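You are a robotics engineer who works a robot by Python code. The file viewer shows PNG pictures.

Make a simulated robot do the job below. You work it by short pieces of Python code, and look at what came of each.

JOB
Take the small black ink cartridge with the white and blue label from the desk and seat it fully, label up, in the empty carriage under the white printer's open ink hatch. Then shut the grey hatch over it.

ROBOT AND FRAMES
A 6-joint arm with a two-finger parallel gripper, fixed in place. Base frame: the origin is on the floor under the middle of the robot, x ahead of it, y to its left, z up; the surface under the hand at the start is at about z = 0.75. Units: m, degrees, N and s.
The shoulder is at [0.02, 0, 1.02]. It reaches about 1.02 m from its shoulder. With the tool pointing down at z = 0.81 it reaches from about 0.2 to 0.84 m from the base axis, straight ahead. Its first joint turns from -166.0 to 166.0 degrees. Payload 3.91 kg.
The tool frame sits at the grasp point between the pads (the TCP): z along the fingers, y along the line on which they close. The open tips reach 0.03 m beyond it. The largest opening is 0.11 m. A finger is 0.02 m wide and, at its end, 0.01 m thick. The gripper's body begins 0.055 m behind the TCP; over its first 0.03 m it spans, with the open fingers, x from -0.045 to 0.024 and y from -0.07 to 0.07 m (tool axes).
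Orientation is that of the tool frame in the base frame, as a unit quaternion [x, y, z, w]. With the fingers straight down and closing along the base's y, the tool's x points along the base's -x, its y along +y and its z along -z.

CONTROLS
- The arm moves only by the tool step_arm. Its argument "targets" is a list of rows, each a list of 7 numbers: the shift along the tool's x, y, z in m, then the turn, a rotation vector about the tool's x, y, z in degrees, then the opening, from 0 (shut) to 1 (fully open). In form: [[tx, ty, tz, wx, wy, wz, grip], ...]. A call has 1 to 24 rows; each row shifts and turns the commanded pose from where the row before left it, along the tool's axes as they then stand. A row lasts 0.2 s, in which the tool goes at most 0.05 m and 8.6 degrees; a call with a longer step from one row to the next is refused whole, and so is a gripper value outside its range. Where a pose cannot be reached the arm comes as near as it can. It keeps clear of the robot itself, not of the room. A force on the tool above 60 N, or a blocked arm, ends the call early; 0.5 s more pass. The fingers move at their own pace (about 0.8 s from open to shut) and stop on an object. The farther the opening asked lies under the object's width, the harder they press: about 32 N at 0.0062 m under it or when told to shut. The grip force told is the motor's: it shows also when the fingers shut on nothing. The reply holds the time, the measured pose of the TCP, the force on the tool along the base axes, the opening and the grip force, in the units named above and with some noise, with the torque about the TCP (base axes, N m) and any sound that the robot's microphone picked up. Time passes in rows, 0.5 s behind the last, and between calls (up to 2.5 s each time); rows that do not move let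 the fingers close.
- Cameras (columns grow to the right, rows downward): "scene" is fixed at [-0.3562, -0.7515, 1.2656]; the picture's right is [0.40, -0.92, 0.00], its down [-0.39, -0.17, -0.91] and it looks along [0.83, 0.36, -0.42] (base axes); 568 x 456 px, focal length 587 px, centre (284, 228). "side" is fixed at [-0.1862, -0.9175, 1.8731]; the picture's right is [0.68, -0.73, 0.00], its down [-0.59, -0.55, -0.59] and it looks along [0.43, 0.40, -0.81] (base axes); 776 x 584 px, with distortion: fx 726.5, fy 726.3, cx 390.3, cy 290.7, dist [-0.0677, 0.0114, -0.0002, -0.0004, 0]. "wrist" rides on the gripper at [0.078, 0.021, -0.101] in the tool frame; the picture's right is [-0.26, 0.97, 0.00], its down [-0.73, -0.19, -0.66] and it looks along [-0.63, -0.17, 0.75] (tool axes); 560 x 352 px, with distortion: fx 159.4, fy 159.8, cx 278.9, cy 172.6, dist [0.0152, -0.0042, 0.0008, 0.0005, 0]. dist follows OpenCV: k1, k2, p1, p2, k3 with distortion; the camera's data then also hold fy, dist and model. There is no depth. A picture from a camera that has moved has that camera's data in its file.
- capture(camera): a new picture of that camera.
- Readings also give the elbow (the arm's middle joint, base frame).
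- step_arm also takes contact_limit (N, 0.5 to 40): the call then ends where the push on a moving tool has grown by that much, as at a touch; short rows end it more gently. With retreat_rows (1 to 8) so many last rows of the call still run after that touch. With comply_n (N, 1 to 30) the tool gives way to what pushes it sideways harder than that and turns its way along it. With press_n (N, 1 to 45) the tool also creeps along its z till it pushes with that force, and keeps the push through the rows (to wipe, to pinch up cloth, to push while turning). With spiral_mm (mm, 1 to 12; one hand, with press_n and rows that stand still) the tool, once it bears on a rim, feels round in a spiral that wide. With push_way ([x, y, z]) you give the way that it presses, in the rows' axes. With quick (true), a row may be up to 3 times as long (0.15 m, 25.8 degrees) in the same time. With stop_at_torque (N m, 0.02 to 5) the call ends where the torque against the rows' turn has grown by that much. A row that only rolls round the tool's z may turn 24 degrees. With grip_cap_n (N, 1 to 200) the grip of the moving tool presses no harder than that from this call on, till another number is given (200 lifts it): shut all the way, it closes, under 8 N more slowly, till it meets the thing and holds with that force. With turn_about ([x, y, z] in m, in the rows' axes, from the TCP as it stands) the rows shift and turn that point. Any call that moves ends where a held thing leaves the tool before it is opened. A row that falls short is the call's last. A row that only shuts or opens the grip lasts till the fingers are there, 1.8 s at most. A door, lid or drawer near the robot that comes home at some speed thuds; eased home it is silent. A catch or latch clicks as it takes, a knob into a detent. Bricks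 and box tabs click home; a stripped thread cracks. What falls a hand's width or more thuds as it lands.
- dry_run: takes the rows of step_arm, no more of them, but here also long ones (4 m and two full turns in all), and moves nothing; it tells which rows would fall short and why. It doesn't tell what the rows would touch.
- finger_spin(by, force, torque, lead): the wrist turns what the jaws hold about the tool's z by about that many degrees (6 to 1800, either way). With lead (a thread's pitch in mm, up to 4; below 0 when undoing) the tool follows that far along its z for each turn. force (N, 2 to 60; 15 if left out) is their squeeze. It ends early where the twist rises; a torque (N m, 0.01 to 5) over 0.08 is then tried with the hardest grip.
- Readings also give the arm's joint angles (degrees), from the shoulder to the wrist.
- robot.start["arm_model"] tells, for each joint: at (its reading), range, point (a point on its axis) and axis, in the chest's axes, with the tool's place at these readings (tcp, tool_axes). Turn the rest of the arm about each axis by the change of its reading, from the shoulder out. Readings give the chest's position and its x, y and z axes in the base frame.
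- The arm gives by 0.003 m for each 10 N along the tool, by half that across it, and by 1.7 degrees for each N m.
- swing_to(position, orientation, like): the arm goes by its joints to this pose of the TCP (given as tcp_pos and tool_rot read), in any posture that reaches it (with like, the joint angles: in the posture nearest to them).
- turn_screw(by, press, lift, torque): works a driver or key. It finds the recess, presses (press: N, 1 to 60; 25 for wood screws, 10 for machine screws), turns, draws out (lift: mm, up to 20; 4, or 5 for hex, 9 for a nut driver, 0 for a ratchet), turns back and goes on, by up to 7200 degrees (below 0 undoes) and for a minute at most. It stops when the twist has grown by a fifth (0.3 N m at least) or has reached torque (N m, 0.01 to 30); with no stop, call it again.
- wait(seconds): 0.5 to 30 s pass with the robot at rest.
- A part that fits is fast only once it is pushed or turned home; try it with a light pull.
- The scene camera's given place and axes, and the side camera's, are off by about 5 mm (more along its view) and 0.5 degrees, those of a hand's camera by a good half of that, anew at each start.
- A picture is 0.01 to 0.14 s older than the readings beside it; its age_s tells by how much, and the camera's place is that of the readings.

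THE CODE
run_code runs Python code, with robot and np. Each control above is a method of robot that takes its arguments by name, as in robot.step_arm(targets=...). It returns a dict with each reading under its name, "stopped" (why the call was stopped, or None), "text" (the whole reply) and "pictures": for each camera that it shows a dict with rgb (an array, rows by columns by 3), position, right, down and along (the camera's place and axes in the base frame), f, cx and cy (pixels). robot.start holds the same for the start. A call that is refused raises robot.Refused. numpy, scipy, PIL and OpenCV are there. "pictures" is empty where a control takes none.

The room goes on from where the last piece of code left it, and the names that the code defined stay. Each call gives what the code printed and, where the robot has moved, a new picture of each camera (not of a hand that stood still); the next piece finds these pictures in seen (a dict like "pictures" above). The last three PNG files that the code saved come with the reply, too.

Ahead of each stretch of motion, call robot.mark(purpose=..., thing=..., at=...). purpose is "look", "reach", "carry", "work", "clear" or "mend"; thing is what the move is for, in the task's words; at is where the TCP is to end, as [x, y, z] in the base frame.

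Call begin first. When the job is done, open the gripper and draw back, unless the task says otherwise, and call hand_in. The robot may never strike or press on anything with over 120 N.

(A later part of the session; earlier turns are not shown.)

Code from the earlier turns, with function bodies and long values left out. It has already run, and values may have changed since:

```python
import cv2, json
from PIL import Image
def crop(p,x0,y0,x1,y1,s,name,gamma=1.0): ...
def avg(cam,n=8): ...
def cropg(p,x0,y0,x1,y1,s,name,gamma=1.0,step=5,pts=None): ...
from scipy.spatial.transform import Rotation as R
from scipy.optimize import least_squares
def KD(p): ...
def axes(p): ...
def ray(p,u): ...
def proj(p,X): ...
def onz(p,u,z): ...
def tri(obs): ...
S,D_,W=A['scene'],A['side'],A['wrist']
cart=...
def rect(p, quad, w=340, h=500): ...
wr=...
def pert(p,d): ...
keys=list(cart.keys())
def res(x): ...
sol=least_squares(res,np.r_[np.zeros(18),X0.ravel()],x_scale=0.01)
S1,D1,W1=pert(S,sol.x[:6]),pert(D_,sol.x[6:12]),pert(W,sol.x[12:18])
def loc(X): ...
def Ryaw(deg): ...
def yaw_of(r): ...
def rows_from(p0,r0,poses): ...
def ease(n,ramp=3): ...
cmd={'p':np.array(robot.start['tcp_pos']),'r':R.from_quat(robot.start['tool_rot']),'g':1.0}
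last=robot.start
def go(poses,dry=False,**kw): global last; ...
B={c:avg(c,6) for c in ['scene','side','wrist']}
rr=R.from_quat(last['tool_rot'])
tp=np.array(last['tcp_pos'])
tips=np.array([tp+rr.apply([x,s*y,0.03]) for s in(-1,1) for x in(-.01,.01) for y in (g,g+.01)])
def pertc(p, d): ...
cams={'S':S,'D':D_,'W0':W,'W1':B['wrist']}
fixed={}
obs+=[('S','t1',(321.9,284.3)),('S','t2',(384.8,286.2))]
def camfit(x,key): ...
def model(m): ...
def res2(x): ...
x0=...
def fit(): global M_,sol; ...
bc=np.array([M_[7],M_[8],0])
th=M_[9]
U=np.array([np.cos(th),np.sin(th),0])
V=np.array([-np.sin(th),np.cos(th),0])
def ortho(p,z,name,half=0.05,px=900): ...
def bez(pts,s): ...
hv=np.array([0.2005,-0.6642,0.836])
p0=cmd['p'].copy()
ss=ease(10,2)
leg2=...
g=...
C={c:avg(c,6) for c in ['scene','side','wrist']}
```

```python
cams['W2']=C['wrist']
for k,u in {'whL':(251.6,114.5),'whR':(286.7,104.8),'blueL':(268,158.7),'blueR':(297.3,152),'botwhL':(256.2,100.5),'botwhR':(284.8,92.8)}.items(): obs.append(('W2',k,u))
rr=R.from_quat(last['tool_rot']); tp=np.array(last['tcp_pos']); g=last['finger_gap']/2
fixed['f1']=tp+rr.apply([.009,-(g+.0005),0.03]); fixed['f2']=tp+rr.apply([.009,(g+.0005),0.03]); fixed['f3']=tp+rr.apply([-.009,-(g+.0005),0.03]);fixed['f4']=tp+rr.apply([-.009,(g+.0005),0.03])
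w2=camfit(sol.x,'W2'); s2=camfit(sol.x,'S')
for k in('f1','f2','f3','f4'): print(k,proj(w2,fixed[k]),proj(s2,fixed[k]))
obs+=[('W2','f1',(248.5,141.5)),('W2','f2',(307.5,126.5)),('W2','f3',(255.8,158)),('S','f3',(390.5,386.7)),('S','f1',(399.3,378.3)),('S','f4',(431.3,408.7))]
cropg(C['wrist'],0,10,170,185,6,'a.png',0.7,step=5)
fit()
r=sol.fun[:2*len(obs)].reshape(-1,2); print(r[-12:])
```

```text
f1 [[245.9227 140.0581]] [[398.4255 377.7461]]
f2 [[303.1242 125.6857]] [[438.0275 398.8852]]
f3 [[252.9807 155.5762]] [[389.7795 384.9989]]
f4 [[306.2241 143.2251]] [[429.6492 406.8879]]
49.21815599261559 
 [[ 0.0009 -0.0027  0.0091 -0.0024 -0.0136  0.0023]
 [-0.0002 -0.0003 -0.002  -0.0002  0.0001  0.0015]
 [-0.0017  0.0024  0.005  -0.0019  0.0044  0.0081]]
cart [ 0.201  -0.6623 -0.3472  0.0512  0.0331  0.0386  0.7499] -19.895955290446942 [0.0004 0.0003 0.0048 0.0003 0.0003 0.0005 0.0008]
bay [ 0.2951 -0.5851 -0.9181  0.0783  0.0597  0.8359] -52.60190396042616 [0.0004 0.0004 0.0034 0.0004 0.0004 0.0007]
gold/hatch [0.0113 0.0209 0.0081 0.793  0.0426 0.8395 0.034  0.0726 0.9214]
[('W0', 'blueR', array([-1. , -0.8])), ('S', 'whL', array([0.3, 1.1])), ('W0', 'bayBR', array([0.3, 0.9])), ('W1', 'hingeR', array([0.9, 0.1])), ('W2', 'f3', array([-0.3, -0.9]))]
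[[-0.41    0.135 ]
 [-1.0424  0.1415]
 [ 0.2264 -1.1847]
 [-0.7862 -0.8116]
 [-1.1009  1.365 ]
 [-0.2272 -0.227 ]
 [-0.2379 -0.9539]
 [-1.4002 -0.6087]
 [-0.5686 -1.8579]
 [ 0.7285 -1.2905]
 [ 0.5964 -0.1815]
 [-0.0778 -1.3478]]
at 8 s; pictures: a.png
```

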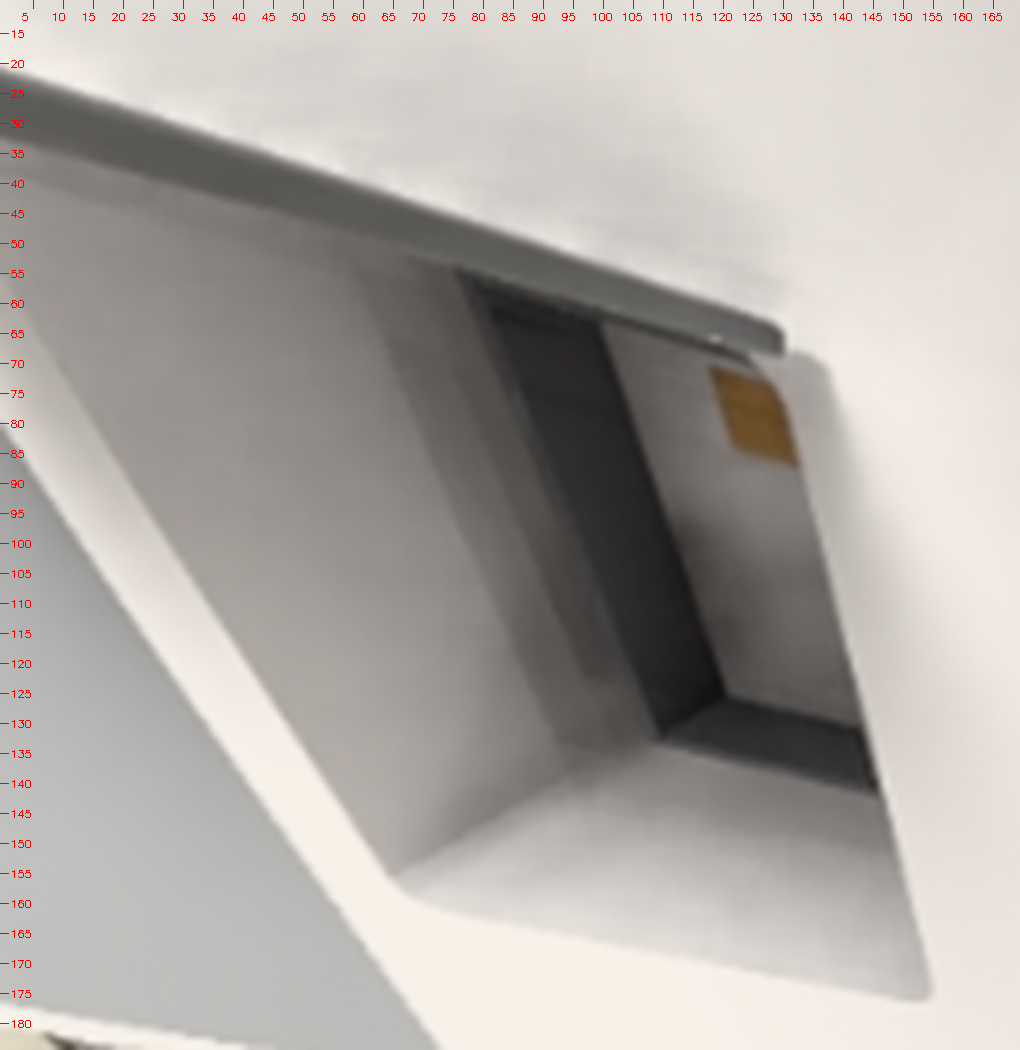

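```python
for k,u in {'bayFL':(66.3,160),'bayFR':(155.6,177),'gBL':(117.6,70.2),'gFL':(121.7,84.3)}.items(): obs.append(('W2',k,u))
fit()
bc=np.array([M_[7],M_[8],0]);th=M_[9];U=np.array([np.cos(th),np.sin(th),0]);V=np.array([-np.sin(th),np.cos(th),0])
w2=camfit(sol.x,'W2');w1=camfit(sol.x,'W1');d1=camfit(sol.x,'D')
X,e=tri([(w2,(108.8,133)),(w1,(260.7,45.3)),(d1,(426.5,374.3))]);print('top outer FL',loc(X),e)
X,e=tri([(w2,(120.5,125.3)),(d1,(427.8,379))]);print('bot inner FL',loc(X),e)
print(loc(onz(w2,(120.5,125.3),.7925)))
```

```text
50.06285078880212 
 [[ 0.001  -0.0026  0.009  -0.0022 -0.0138  0.0024]
 [-0.0003 -0.0004 -0.0019 -0.0003  0.0001  0.0015]
 [-0.0018  0.0024  0.0051 -0.002   0.0045  0.0084]]
cart [ 0.201  -0.6622 -0.3473  0.0512  0.0331  0.0386  0.7498] -19.896663532375168 [0.0004 0.0003 0.0047 0.0003 0.0003 0.0005 0.0008]
bay [ 0.2951 -0.585  -0.9178  0.0783  0.0598  0.836 ] -52.584589611470065 [0.0003 0.0003 0.0031 0.0004 0.0003 0.0006]
gold/hatch [0.0113 0.021  0.0081 0.7926 0.0426 0.8395 0.034  0.0727 0.9214]
[('W0', 'blueR', array([-1.1, -0.8])), ('S', 'whL', array([0.3, 1.1])), ('W0', 'bayBR', array([0.2, 0.9])), ('W1', 'hingeR', array([0.9, 0.1])), ('W2', 'f3', array([-0.2, -0.9]))]
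top outer FL [-0.0294  0.0207  0.8054] [array([-0.2, -0.3]), array([0.2, 0.2]), array([-0.2, -0.1])]
bot inner FL [-0.0263  0.0175  0.7951] [array([-0., -0.]), array([-0.,  0.])]
[-0.0282  0.0197  0.7925]
at 8 s; pictures: none, as the robot has not moved
```

```python
bias=np.array([0,-0.0012,-0.0003])
gp=np.array([0.2010,-0.6622,0.8015])-bias; p0=cmd['p'].copy(); rg=Ryaw(-19.8)
robot.mark(purpose='reach',thing='ink cartridge',at=[0.201,-0.6622,0.8015])
poses=[(np.r_[p0[:2]+(gp-p0)[:2]*min(1,s*2),p0[2]+(gp-p0)[2]*s],rg,0.47-0.05*s) for s in ease(4,1)]
poses+=[(gp,rg,0.42),(gp,rg,0.2),(gp,rg,0.2),(gp,rg,0.2)]
go(poses)
E={c:avg(c,6) for c in ['scene','wrist']}
cropg(E['wrist'],220,90,350,210,8,'a.png',0.8,step=5)
cropg(E['scene'],360,350,470,456,8,'b.png',0.7,step=5)
```

```text
time_s: 9.9
tcp_pos: [0.2012, -0.6636, 0.8014]
tool_rot: [0.985, -0.172, 0.0, -0.001]
ft_force: [0.4, -0.4, -0.5]
mean force: [-0.16, 0.21, 0.06]
torque: [0.02, 0.01, 0.02]
finger_gap: 0.0328
gripper_force: 31.7
joint angles: [74.7, 62.8, 0.0, 58.3, 0.1, 59.0, 125.1]
elbow: [0.115, -0.3456, 1.2402]
joints allow a turn about the tool's z of: [40.0, -290.0]
chest position: [0.0005, 0.0006, 1.0203]
chest axes: [[1.0, 0.0, 0.0], [0.0, 1.0, 0.0], [0.0, 0.0, 1.0]]
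at 10 s; pictures: scene, wrist, side, a.png, b.png
```

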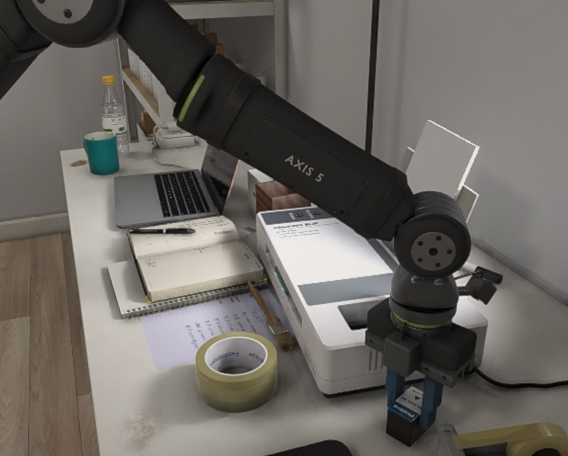

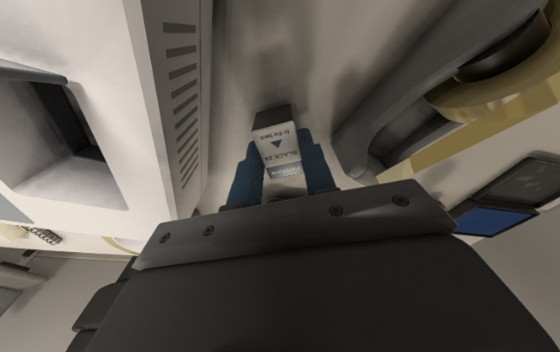

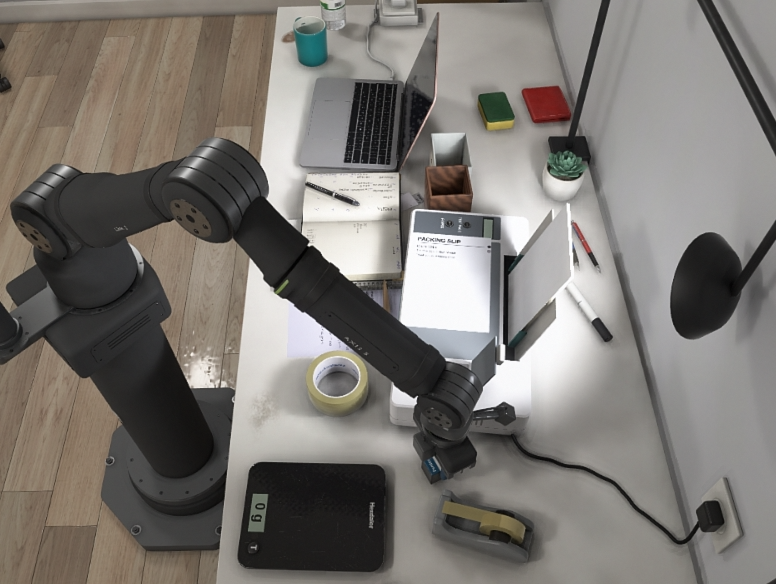

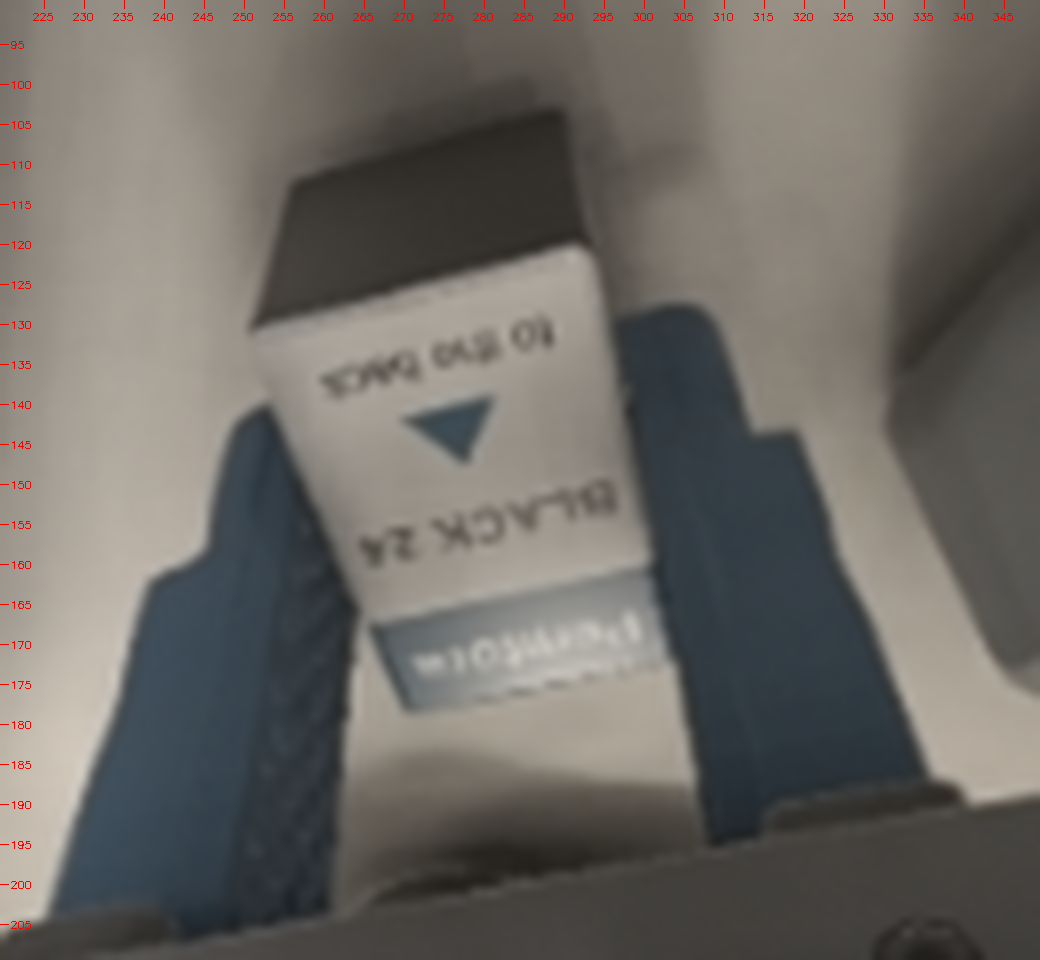

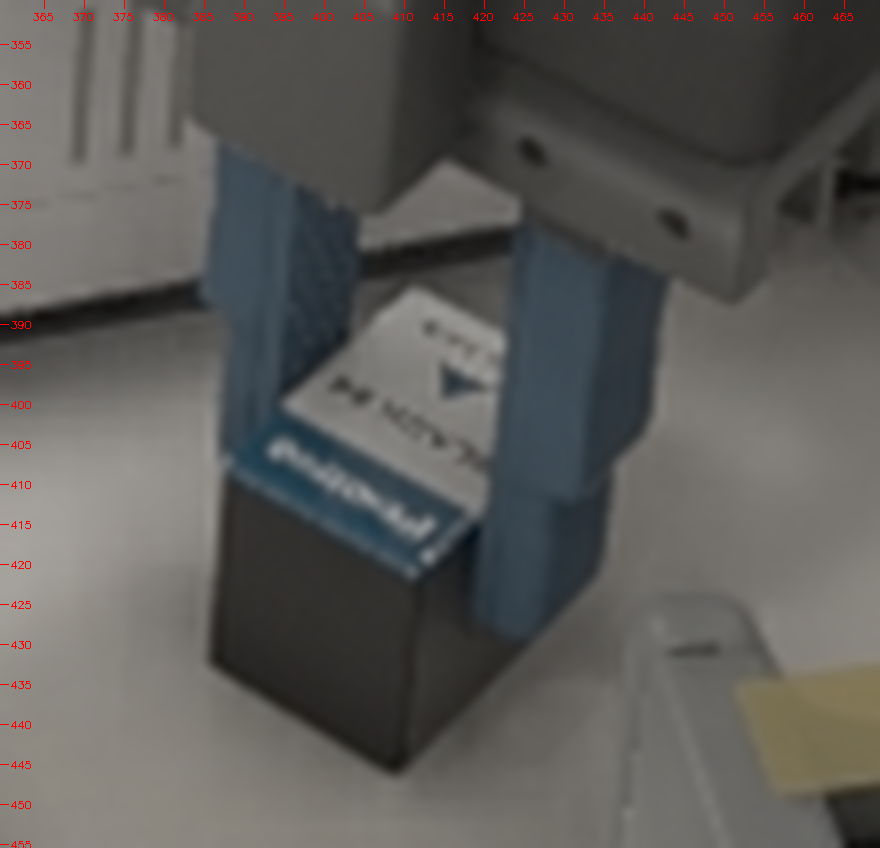

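```python
def sync():
    cmd.update(p=np.array(last['tcp_pos']))
L_,W_,H_=M_[3:6]
def boxpts(c,r):  # c: centre of the bottom face; r: x from blue to white, z up
    P={}
    for n,s in(('blue',-1),('wh',1)):
        for l,t in(('L',1),('R',-1)):
            P['bot'+n+l]=c+r.apply([s*L_/2,t*W_/2,0]);P[n+l]=c+r.apply([s*L_/2,t*W_/2,H_])
    return P
def fitbox(ob,c0,yaw0):
    def f(x):
        P=boxpts(x[:3],R.from_rotvec([x[3],x[4],0])*R.from_euler('z',x[5]))
        return np.r_[np.concatenate([(proj(p,P[k])[0]-u)/.5 for p,k,u in ob]),x[3:5]/np.radians(1)]
    s=least_squares(f,np.r_[c0,0,0,np.radians(yaw0)],x_scale=.01); return s.x,s.cost
w3=pertc(E['wrist'],sol.x[12:18]); s1=camfit(sol.x,'S')
heldw={'whL':(250.7,130.6),'whR':(293.7,119.5),'blueL':(270.7,178.8),'botwhL':(256,112.2),'botwhR':(290.2,102.5)}
x,cost=fitbox([(w3,k,u) for k,u in heldw.items()]+[(s1,'blueL',(387.4,407.6)),(s1,'blueR',(411.4,421.9)),(s1,'whL',(411.3,384.9)),(s1,'botblueR',(409,446.8)),(s1,'botblueL',(385.4,432.4))],[.201,-.663,.75],-19.8)
rr=R.from_quat(last['tool_rot']);tp=np.array(last['tcp_pos'])
off=rr.inv().apply(x[:3]-tp); print(x[:3],np.degrees(x[3:]),cost,'in tool',off,yaw_of(rr))
sync(); p0=cmd['p'].copy()
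yi=np.degrees(th)+180; ri=Ryaw(yi)
hv=bc+[0,0,0.897]-ri.apply([off[0],0,0]); print(hv)
poses=[(p0+[0,0,dz],rg,0.2) for dz in (0.008,0.028)]
n=21; ss=ease(n,2)
for s in ss:
    q=bez([p0+[0,0,.028],p0+[0,0,.15],[0.205,-0.65,0.93],[0.26,-0.585,0.92],[hv[0],hv[1],0.92],hv],s)
    poses.append((q,Ryaw(-19.8+(yi+19.8)*s),0.2))
for q,r,g in poses: print(loc(q),'bottom',round(q[2]-.0516,3),'cam',loc(q+r.apply([0.078,0.021,-0.101])),round(yaw_of(r)))
go(poses,dry=True)
```

```text
[ 0.2002 -0.6621  0.751 ] [ -0.0328  -0.2298 -18.9643] 10.497495919952286 in tool [-0.0014 -0.001   0.0504] -19.810138981536454
[ 0.2942 -0.5839  0.897 ]
[ 0.0054 -0.1223  0.8094] bottom 0.758 cam [ 0.0823 -0.0977  0.9104] -20
[ 0.0054 -0.1223  0.8294] bottom 0.778 cam [ 0.0823 -0.0977  0.9304] -20
[ 0.0053 -0.1222  0.8397] bottom 0.788 cam [ 0.0811 -0.0942  0.9407] -17
[ 0.0051 -0.1219  0.8578] bottom 0.806 cam [ 0.0781 -0.0872  0.9588] -12
[ 0.0044 -0.1204  0.8794] bottom 0.828 cam [ 0.072  -0.0762  0.9804] -4
[ 0.0033 -0.1176  0.8956] bottom 0.844 cam [ 0.0643 -0.0647  0.9966] 3
[ 0.0019 -0.1133  0.9072] bottom 0.856 cam [ 0.0552 -0.0526  1.0082] 11
[ 0.0002 -0.1075  0.9152] bottom 0.864 cam [ 0.0449 -0.0402  1.0162] 19
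[-0.0015 -0.1002  0.9204] bottom 0.869 cam [ 0.0336 -0.0275  1.0214] 27
[-0.0033 -0.0916  0.9234] bottom 0.872 cam [ 0.0217 -0.0148  1.0244] 34
[-0.0049 -0.082   0.9247] bottom 0.873 cam [ 0.0095 -0.0025  1.0257] 42
[-0.0063 -0.0717  0.9248] bottom 0.873 cam [-0.0027  0.009   1.0258] 50
[-0.0074 -0.0609  0.924 ] bottom 0.872 cam [-0.0147  0.0196  1.025 ] 58
[-0.008  -0.0501  0.9227] bottom 0.871 cam [-0.0261  0.0286  1.0237] 65
[-0.0081 -0.0396  0.9209] bottom 0.869 cam [-0.0367  0.036   1.0219] 73
[-0.0078 -0.0298  0.9188] bottom 0.867 cam [-0.0463  0.0412  1.0198] 81
[-0.007  -0.021   0.9164] bottom 0.865 cam [-0.0547  0.0442  1.0174] 89
[-0.0058 -0.0135  0.9137] bottom 0.862 cam [-0.0619  0.0446  1.0147] 96
[-0.0044 -0.0076  0.9106] bottom 0.859 cam [-0.0678  0.0425  1.0116] 104
[-0.003  -0.0033  0.9069] bottom 0.855 cam [-0.0726  0.0378  1.0079] 112
[-0.0019 -0.0008  0.9025] bottom 0.851 cam [-0.0763  0.0305  1.0035] 120
[-0.0015 -0.0001  0.8989] bottom 0.847 cam [-0.0784  0.0244  0.9999] 125
[-0.0014  0.      0.897 ] bottom 0.845 cam [-0.0794  0.021   0.998 ] 127
every row is in reach
at 10 s; pictures: scene, wrist, side
```

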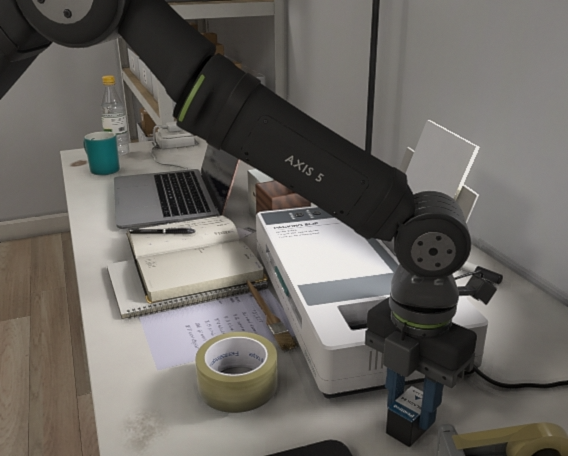

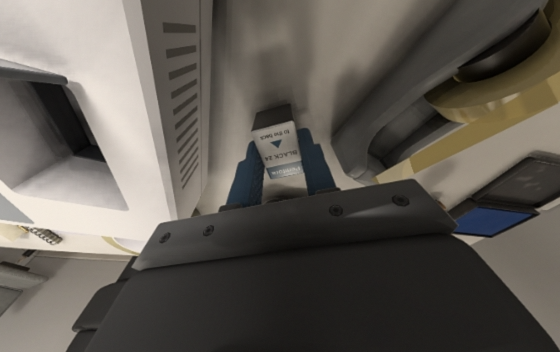

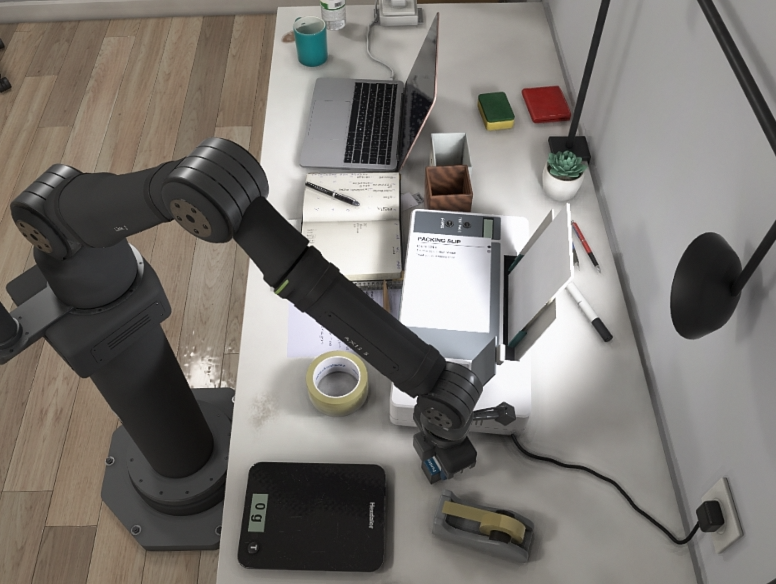

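```python
robot.mark(purpose='carry',thing='ink cartridge',at=[float(hv[0]),float(hv[1]),0.844])
go(poses)
F={c:avg(c,6) for c in ['scene','side','wrist']}
cropg(F['wrist'],210,70,350,210,7,'a.png',0.8,step=5)
cropg(F['scene'],325,245,425,340,10,'b.png',0.7,step=5)
cropg(F['side'],405,335,490,410,11,'c.png',0.7,step=5)
```

```text
time_s: 15.0
tcp_pos: [0.2944, -0.5809, 0.8984]
tool_rot: [0.443, 0.897, -0.001, 0.001]
ft_force: [-0.2, 0.2, -0.8]
torque: [0.04, -0.01, -0.02]
finger_gap: 0.0328
gripper_force: 31.8
joint angles: [64.8, 49.7, 0.0, 67.8, 0.0, 62.3, -12.1]
elbow: [0.1466, -0.2698, 1.3157]
joints allow a turn about the tool's z of: [180.0, -160.0]
chest position: [0.0005, 0.0006, 1.0203]
chest axes: [[1.0, 0.0, 0.0], [0.0, 1.0, 0.0], [0.0, 0.0, 1.0]]
at 15 s; pictures: scene, wrist, side, a.png, b.png, c.png
```

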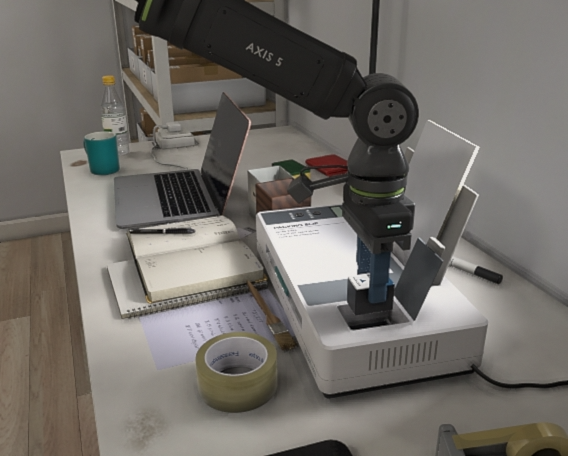

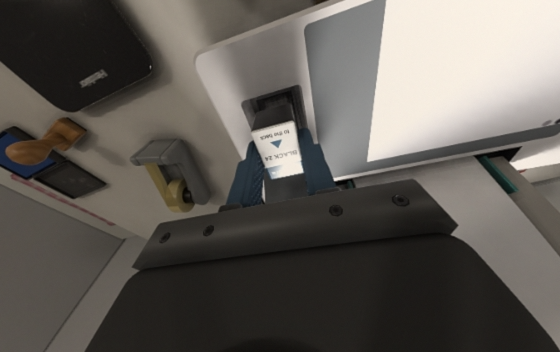

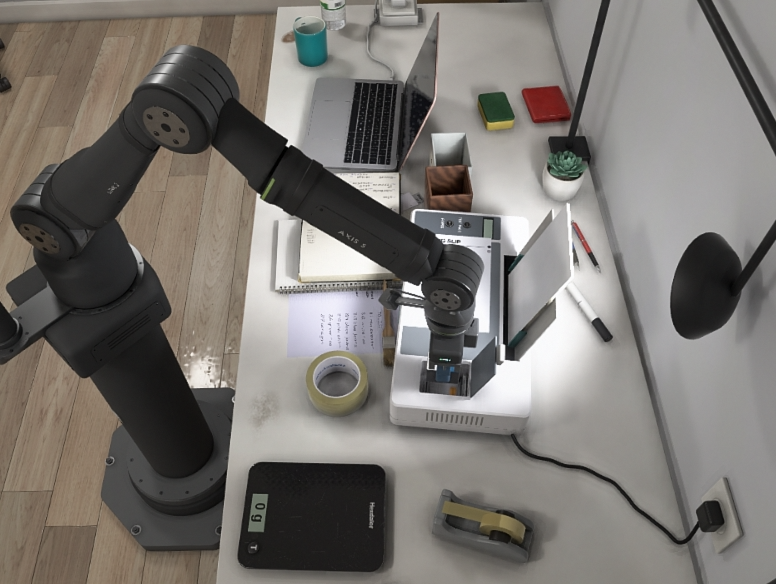

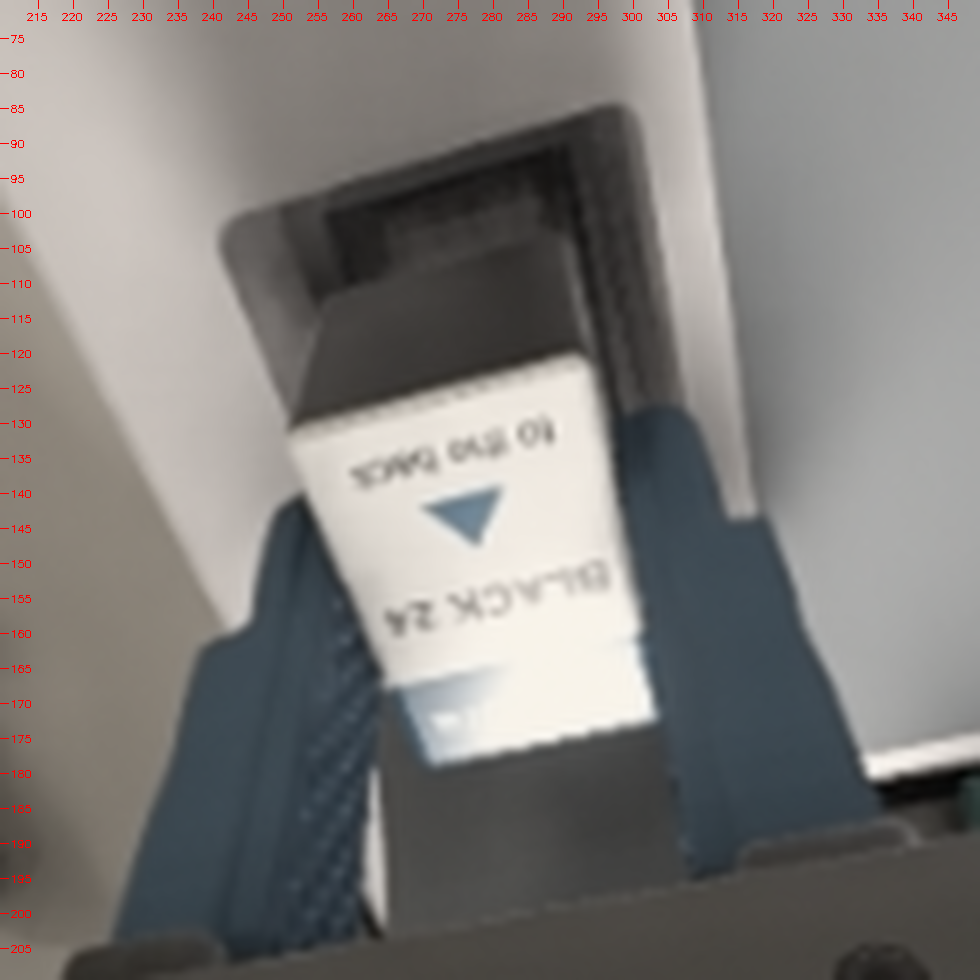

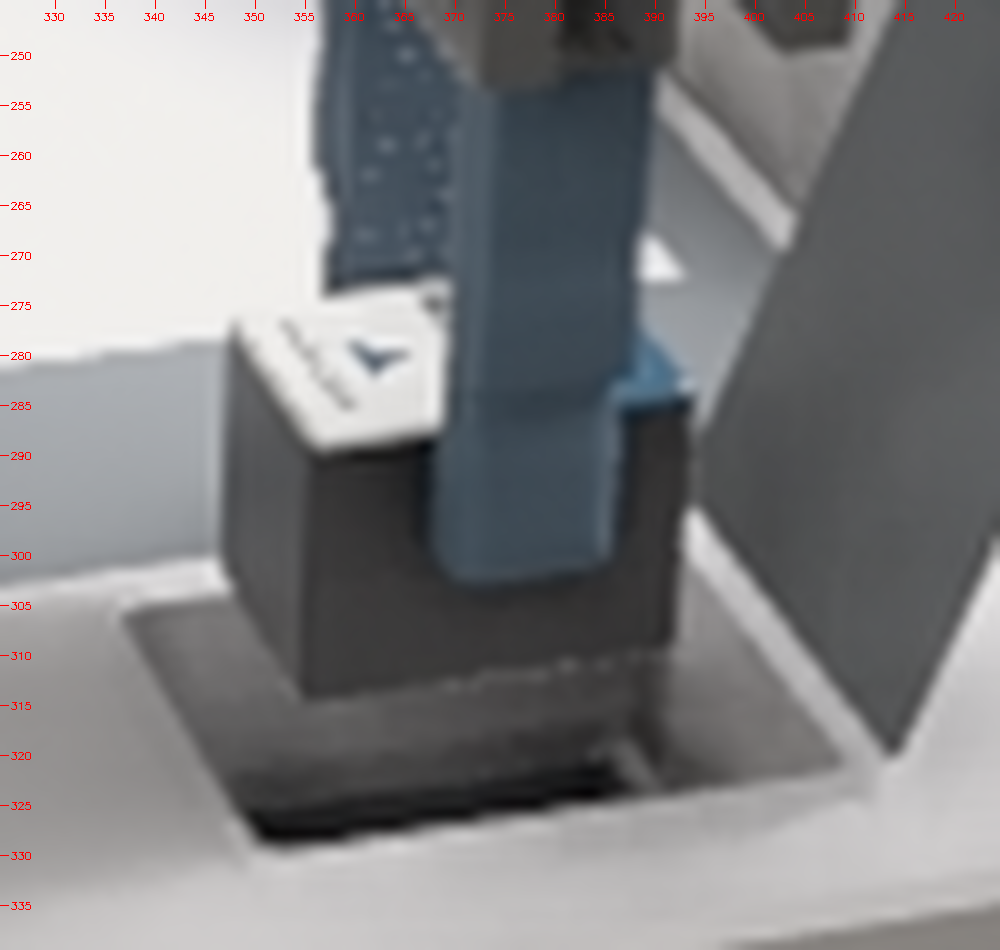

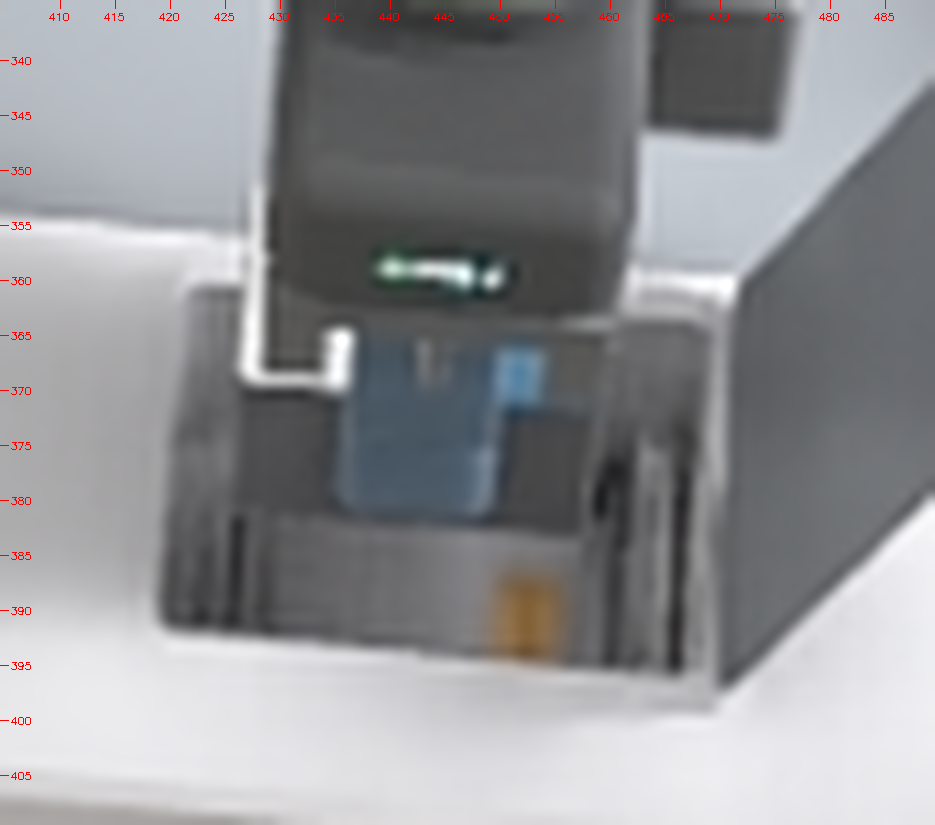

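```python
w4=pertc(F['wrist'],sol.x[12:18])
print('bay corners from wrist',loc(onz(w4,(239.8,101.3),M_[12])),loc(onz(w4,(300.3,83.2),M_[12])))
print('carriage corners from wrist',loc(onz(w4,(255.5,99.7),.8055)),loc(onz(w4,(291,90),.8055)))
ob_w=[(w4,k,u) for k,u in {'whL':(250.5,130.8),'whR':(293.9,119.5),'blueL':(270.7,179.2),'botwhL':(256,112.3),'botwhR':(290.2,102.5)}.items()]
# tool +x faces the printer's front, so the cartridge's L side is now towards -V
ob_s=[(s1,'whR',(347.9,275.6)),(s1,'whL',(356,289.8)),(s1,'blueL',(394,284.2)),(s1,'botwhL',(354.6,314.7)),(s1,'botblueL',(392.5,309.7)),(s1,'botwhR',(346.5,301))]
ob_d=[(d1,'whL',(426.4,369.8)),(d1,'botwhL',(425.8,381)),(d1,'botblueL',(457.8,383.4))]
for ob in (ob_w,ob_s+ob_d,ob_w+ob_s+ob_d):
    x,cost=fitbox(ob,[.295,-.583,.846],127.4); print(loc(x[:3]),np.degrees(x[3:]),cost)
print('tcp',loc(np.array(last['tcp_pos'])),yaw_of(R.from_quat(last['tool_rot'])),yi)
ortho(dict(w4),M_[12],'a.png'); ortho(dict(w4),.8055,'b.png')
print([robot.capture(camera='wrist')['pictures']['wrist']['position'] for i in range(4)])
```

```text
bay corners from wrist [-0.04   -0.0294  0.836 ] [-0.0398  0.0298  0.836 ]
carriage corners from wrist [-0.0295 -0.0205  0.8055] [-0.0286  0.0208  0.8055]
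[-0.0044  0.001   0.8484] [ -0.6565  -0.3498 127.3123] 0.5786678617159171
[-0.0044  0.0018  0.8474] [  0.4786  -1.2883 127.3554] 5.967835017068541
[-0.0043  0.0012  0.8477] [ -0.0367  -0.7372 127.3945] 9.214210914595975
tcp [-0.0037  0.002   0.8984] 127.43344376591727 127.41541038852993
[array([ 0.2616, -0.5056,  0.9999]), array([ 0.2616, -0.5056,  0.9999]), array([ 0.2616, -0.5056,  0.9999]), array([ 0.2616, -0.5056,  0.9999])]
at 15 s; pictures: a.png, b.png
```

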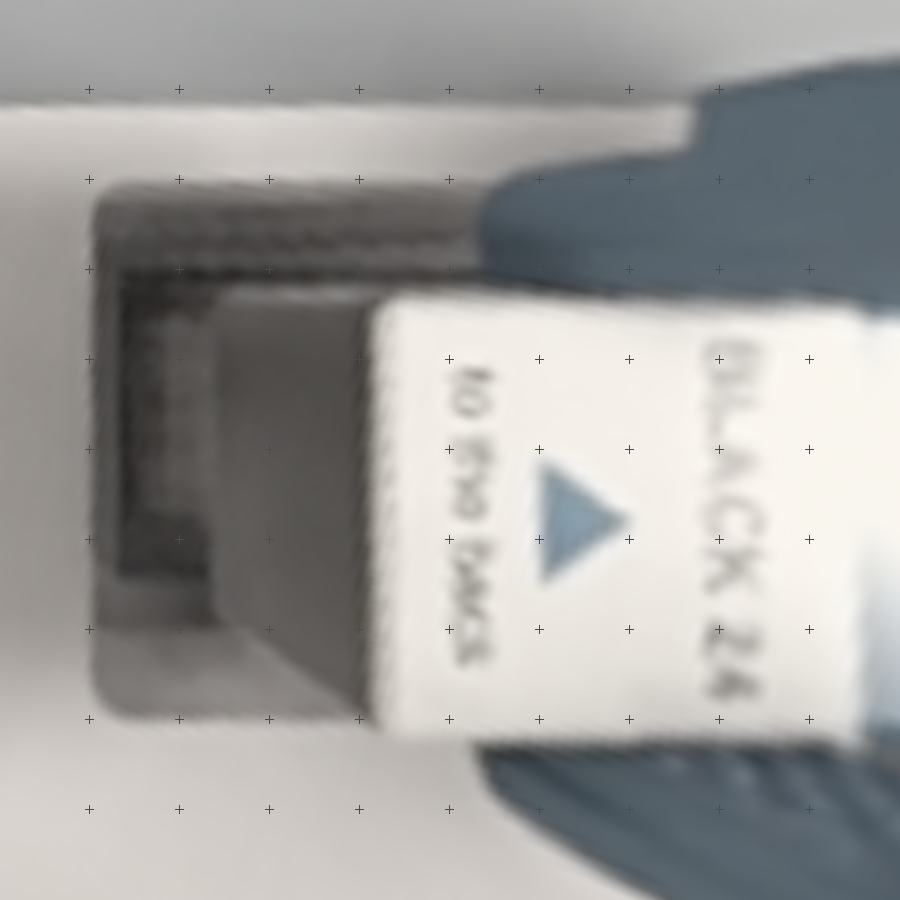

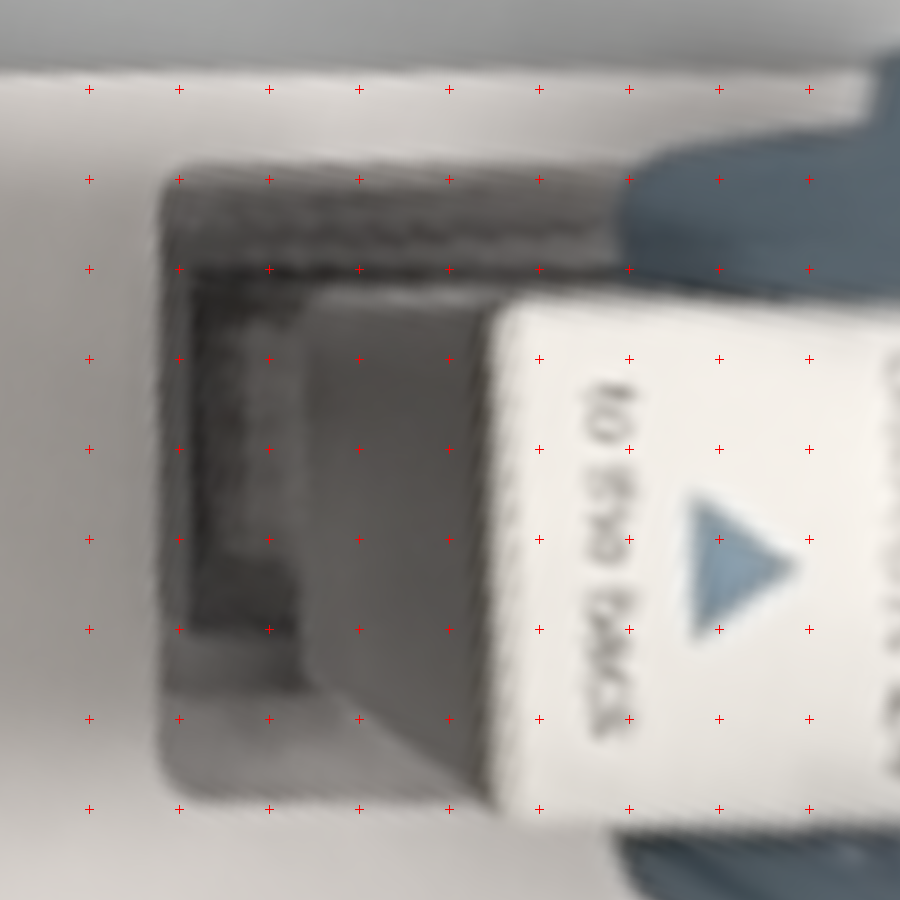

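```python
p0=cmd['p'].copy(); d=0.0041*U-0.0013*V
poses=[(p0+d*min(1,s*2.5)+[0,0,-0.0385*s],ri,0.2) for s in ease(6,2)]
go(poses,contact_limit=5)
print('tcp',loc(np.array(last['tcp_pos'])),yaw_of(R.from_quat(last['tool_rot'])))
G={c:avg(c,6) for c in ['scene','side','wrist']}
cropg(G['wrist'],210,70,350,210,7,'a.png',0.6,step=5)
cropg(G['scene'],325,255,425,345,10,'b.png',0.7,step=5)
w5=pertc(G['wrist'],sol.x[12:18]); ortho(w5,.8055,'c.png')
```

```text
time_s: 17.1
tcp_pos: [0.2962, -0.5857, 0.859]
tool_rot: [0.444, 0.896, -0.001, 0.002]
ft_force: [1.0, 0.9, -1.1]
torque: [-0.01, 0.01, 0.03]
finger_gap: 0.0328
gripper_force: 31.8
joint angles: [64.8, 53.3, 0.0, 67.5, 0.0, 58.9, -12.0]
elbow: [0.1557, -0.2905, 1.2944]
joints allow a turn about the tool's z of: [180.0, -160.0]
chest position: [0.0005, 0.0006, 1.0203]
chest axes: [[1.0, 0.0, 0.0], [0.0, 1.0, 0.0], [0.0, 0.0, 1.0]]
tcp [0.0012 0.0005 0.859 ] 127.27988563531466
at 17 s; pictures: scene, wrist, side, a.png, b.png, c.png
```

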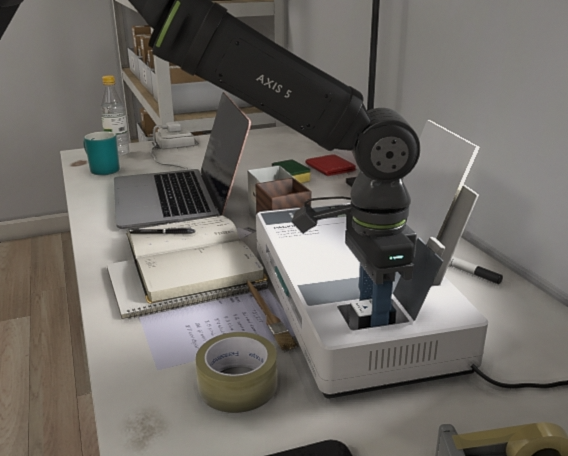

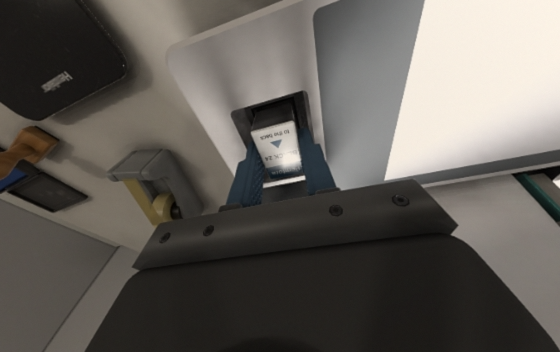

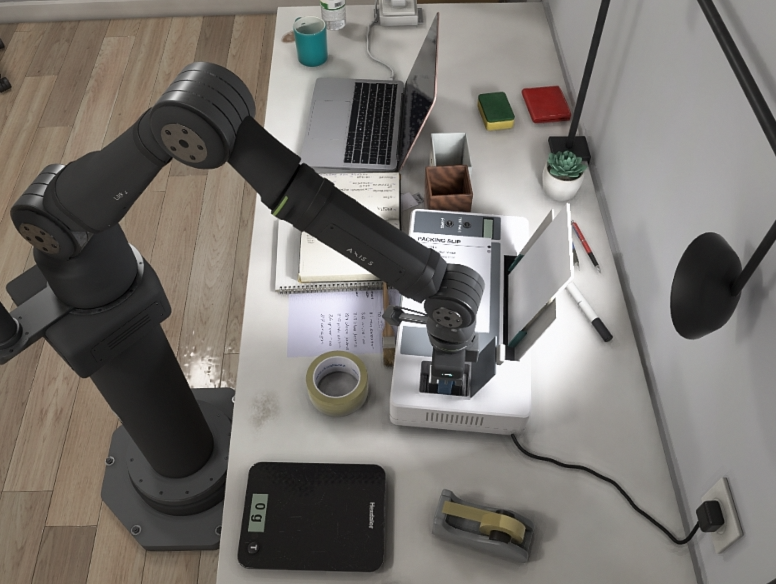

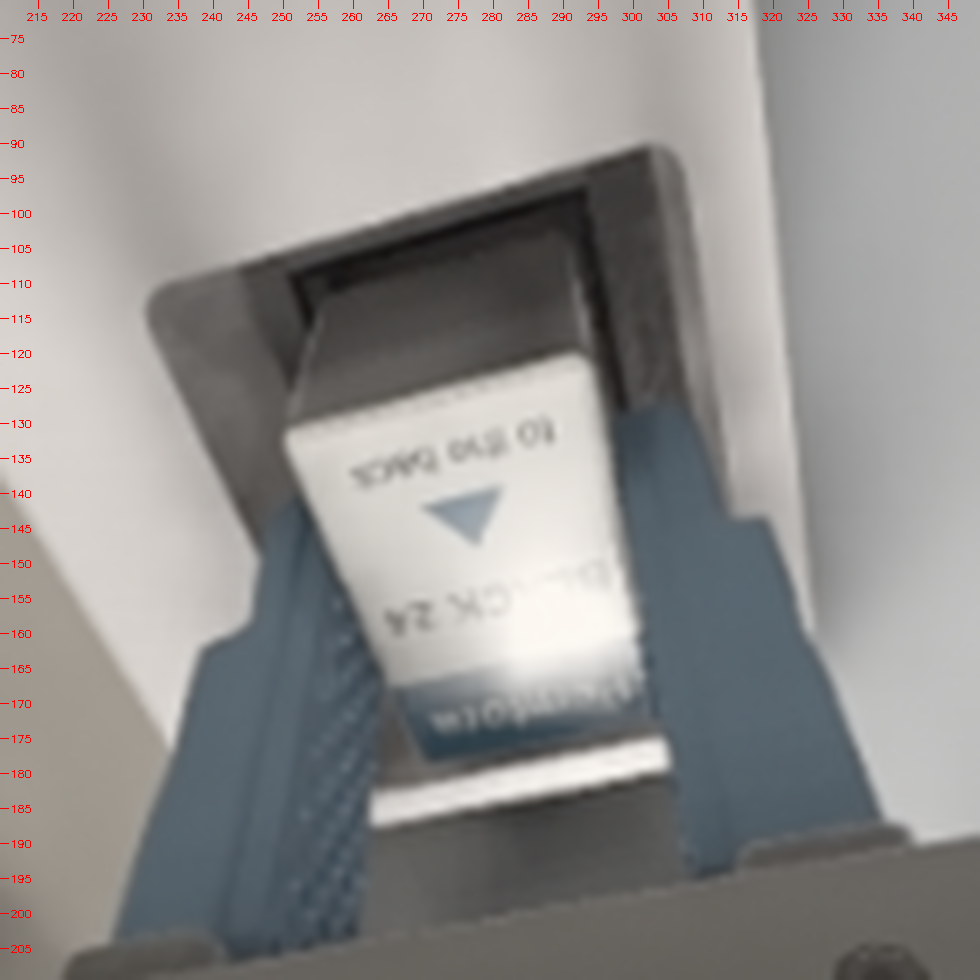

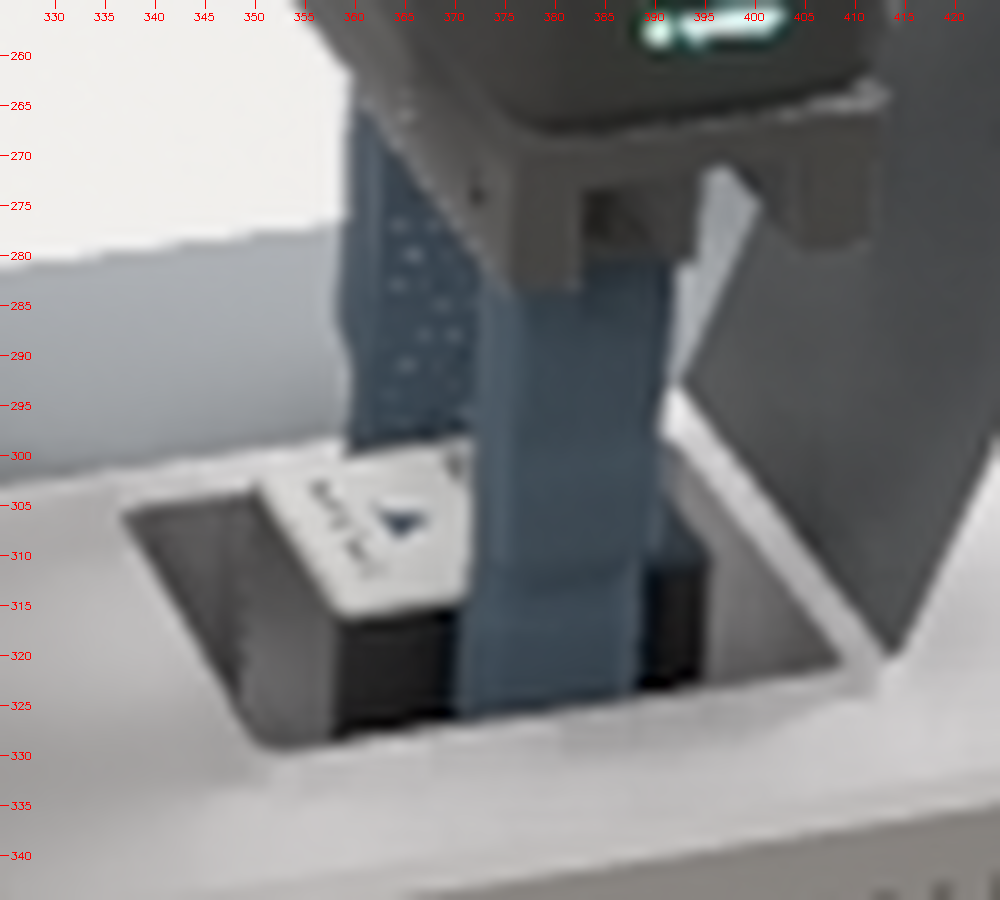

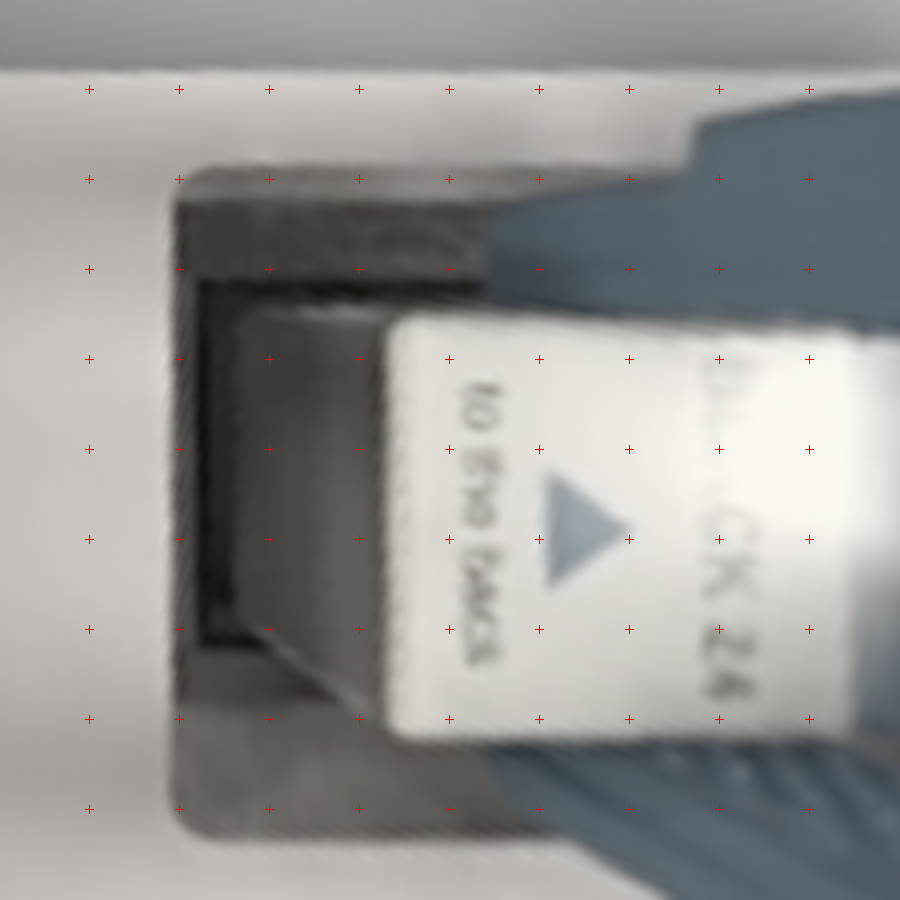

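```python
a=[loc(onz(w5,u,.8055)) for u in [(251,108.6),(293.5,96.2)]]
x,cost=fitbox([(w5,k,u) for _,k,u in ob_w],[.295,-.585,.808],127.4)
b=[loc(onz(w5,u,M_[12])) for u in [(228.8,111.3),(306.8,88.6)]]
print(a,b,loc(x[:3]),np.degrees(x[3:]))
print('offset by carriage',loc(x[:3])[:2]-(np.mean(a,0)[:2]+[0.0293,0]),'by bay',loc(x[:3])[:2]-(np.mean(b,0)[:2]+[0.0394,0]))
x,cost=fitbox([(w5,k,u) for _,k,u in ob_w]+[(s1,'whR',(350,302.3)),(s1,'whL',(358.2,316.3)),(s1,'blueL',(395.6,310.2))],[.295,-.585,.808],127.4); print(loc(x[:3]),cost)
```

```text
[array([-0.028 , -0.0217,  0.8055]), array([-0.028 ,  0.0193,  0.8055])] [array([-0.0398, -0.0311,  0.836 ]), array([-0.0395,  0.0289,  0.836 ])] [ 0.0007 -0.0011  0.8099] [ -0.7701  -0.3098 127.1969]
offset by carriage [-0.0006  0.    ] by bay [ 0.001 -0.   ]
[ 0.0009 -0.0012  0.8091] 8.635451888885562
at 17 s; pictures: none, as the robot has not moved
```

```python
robot.mark(purpose='carry',thing='ink cartridge',at=[0.2960,-0.5855,0.842])
p0=cmd['p'].copy()
poses=[(p0+[0,0,-0.0025*(i+1)],ri,0.2) for i in range(8)]
go(poses,contact_limit=8)
print('tcp',loc(np.array(last['tcp_pos'])))
H={c:avg(c,6) for c in ['scene','wrist']}
cropg(H['wrist'],210,70,350,210,7,'a.png',0.6,step=5)
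cropg(H['scene'],325,255,425,345,10,'b.png',0.7,step=5)
```

```text
time_s: 19.4
tcp_pos: [0.2945, -0.586, 0.8449]
tool_rot: [0.444, 0.896, -0.001, 0.002]
ft_force: [-0.7, -0.4, 1.2]
torque: [-0.01, 0.05, -0.02]
finger_gap: 0.0328
gripper_force: 32.3
joint angles: [64.9, 54.5, 0.0, 67.8, 0.0, 57.5, -12.1]
elbow: [0.1574, -0.2953, 1.2889]
joints allow a turn about the tool's z of: [180.0, -160.0]
chest position: [0.0005, 0.0006, 1.0203]
chest axes: [[1.0, 0.0, 0.0], [0.0, 1.0, 0.0], [0.0, 0.0, 1.0]]
stopped in row 8: the force on the tool changed by as much as was asked; the commanded pose now lies on the row's line, as far along as the tool got
tcp [ 0.0004 -0.001   0.8449]
at 19 s; pictures: scene, wrist, side, a.png, b.png
```

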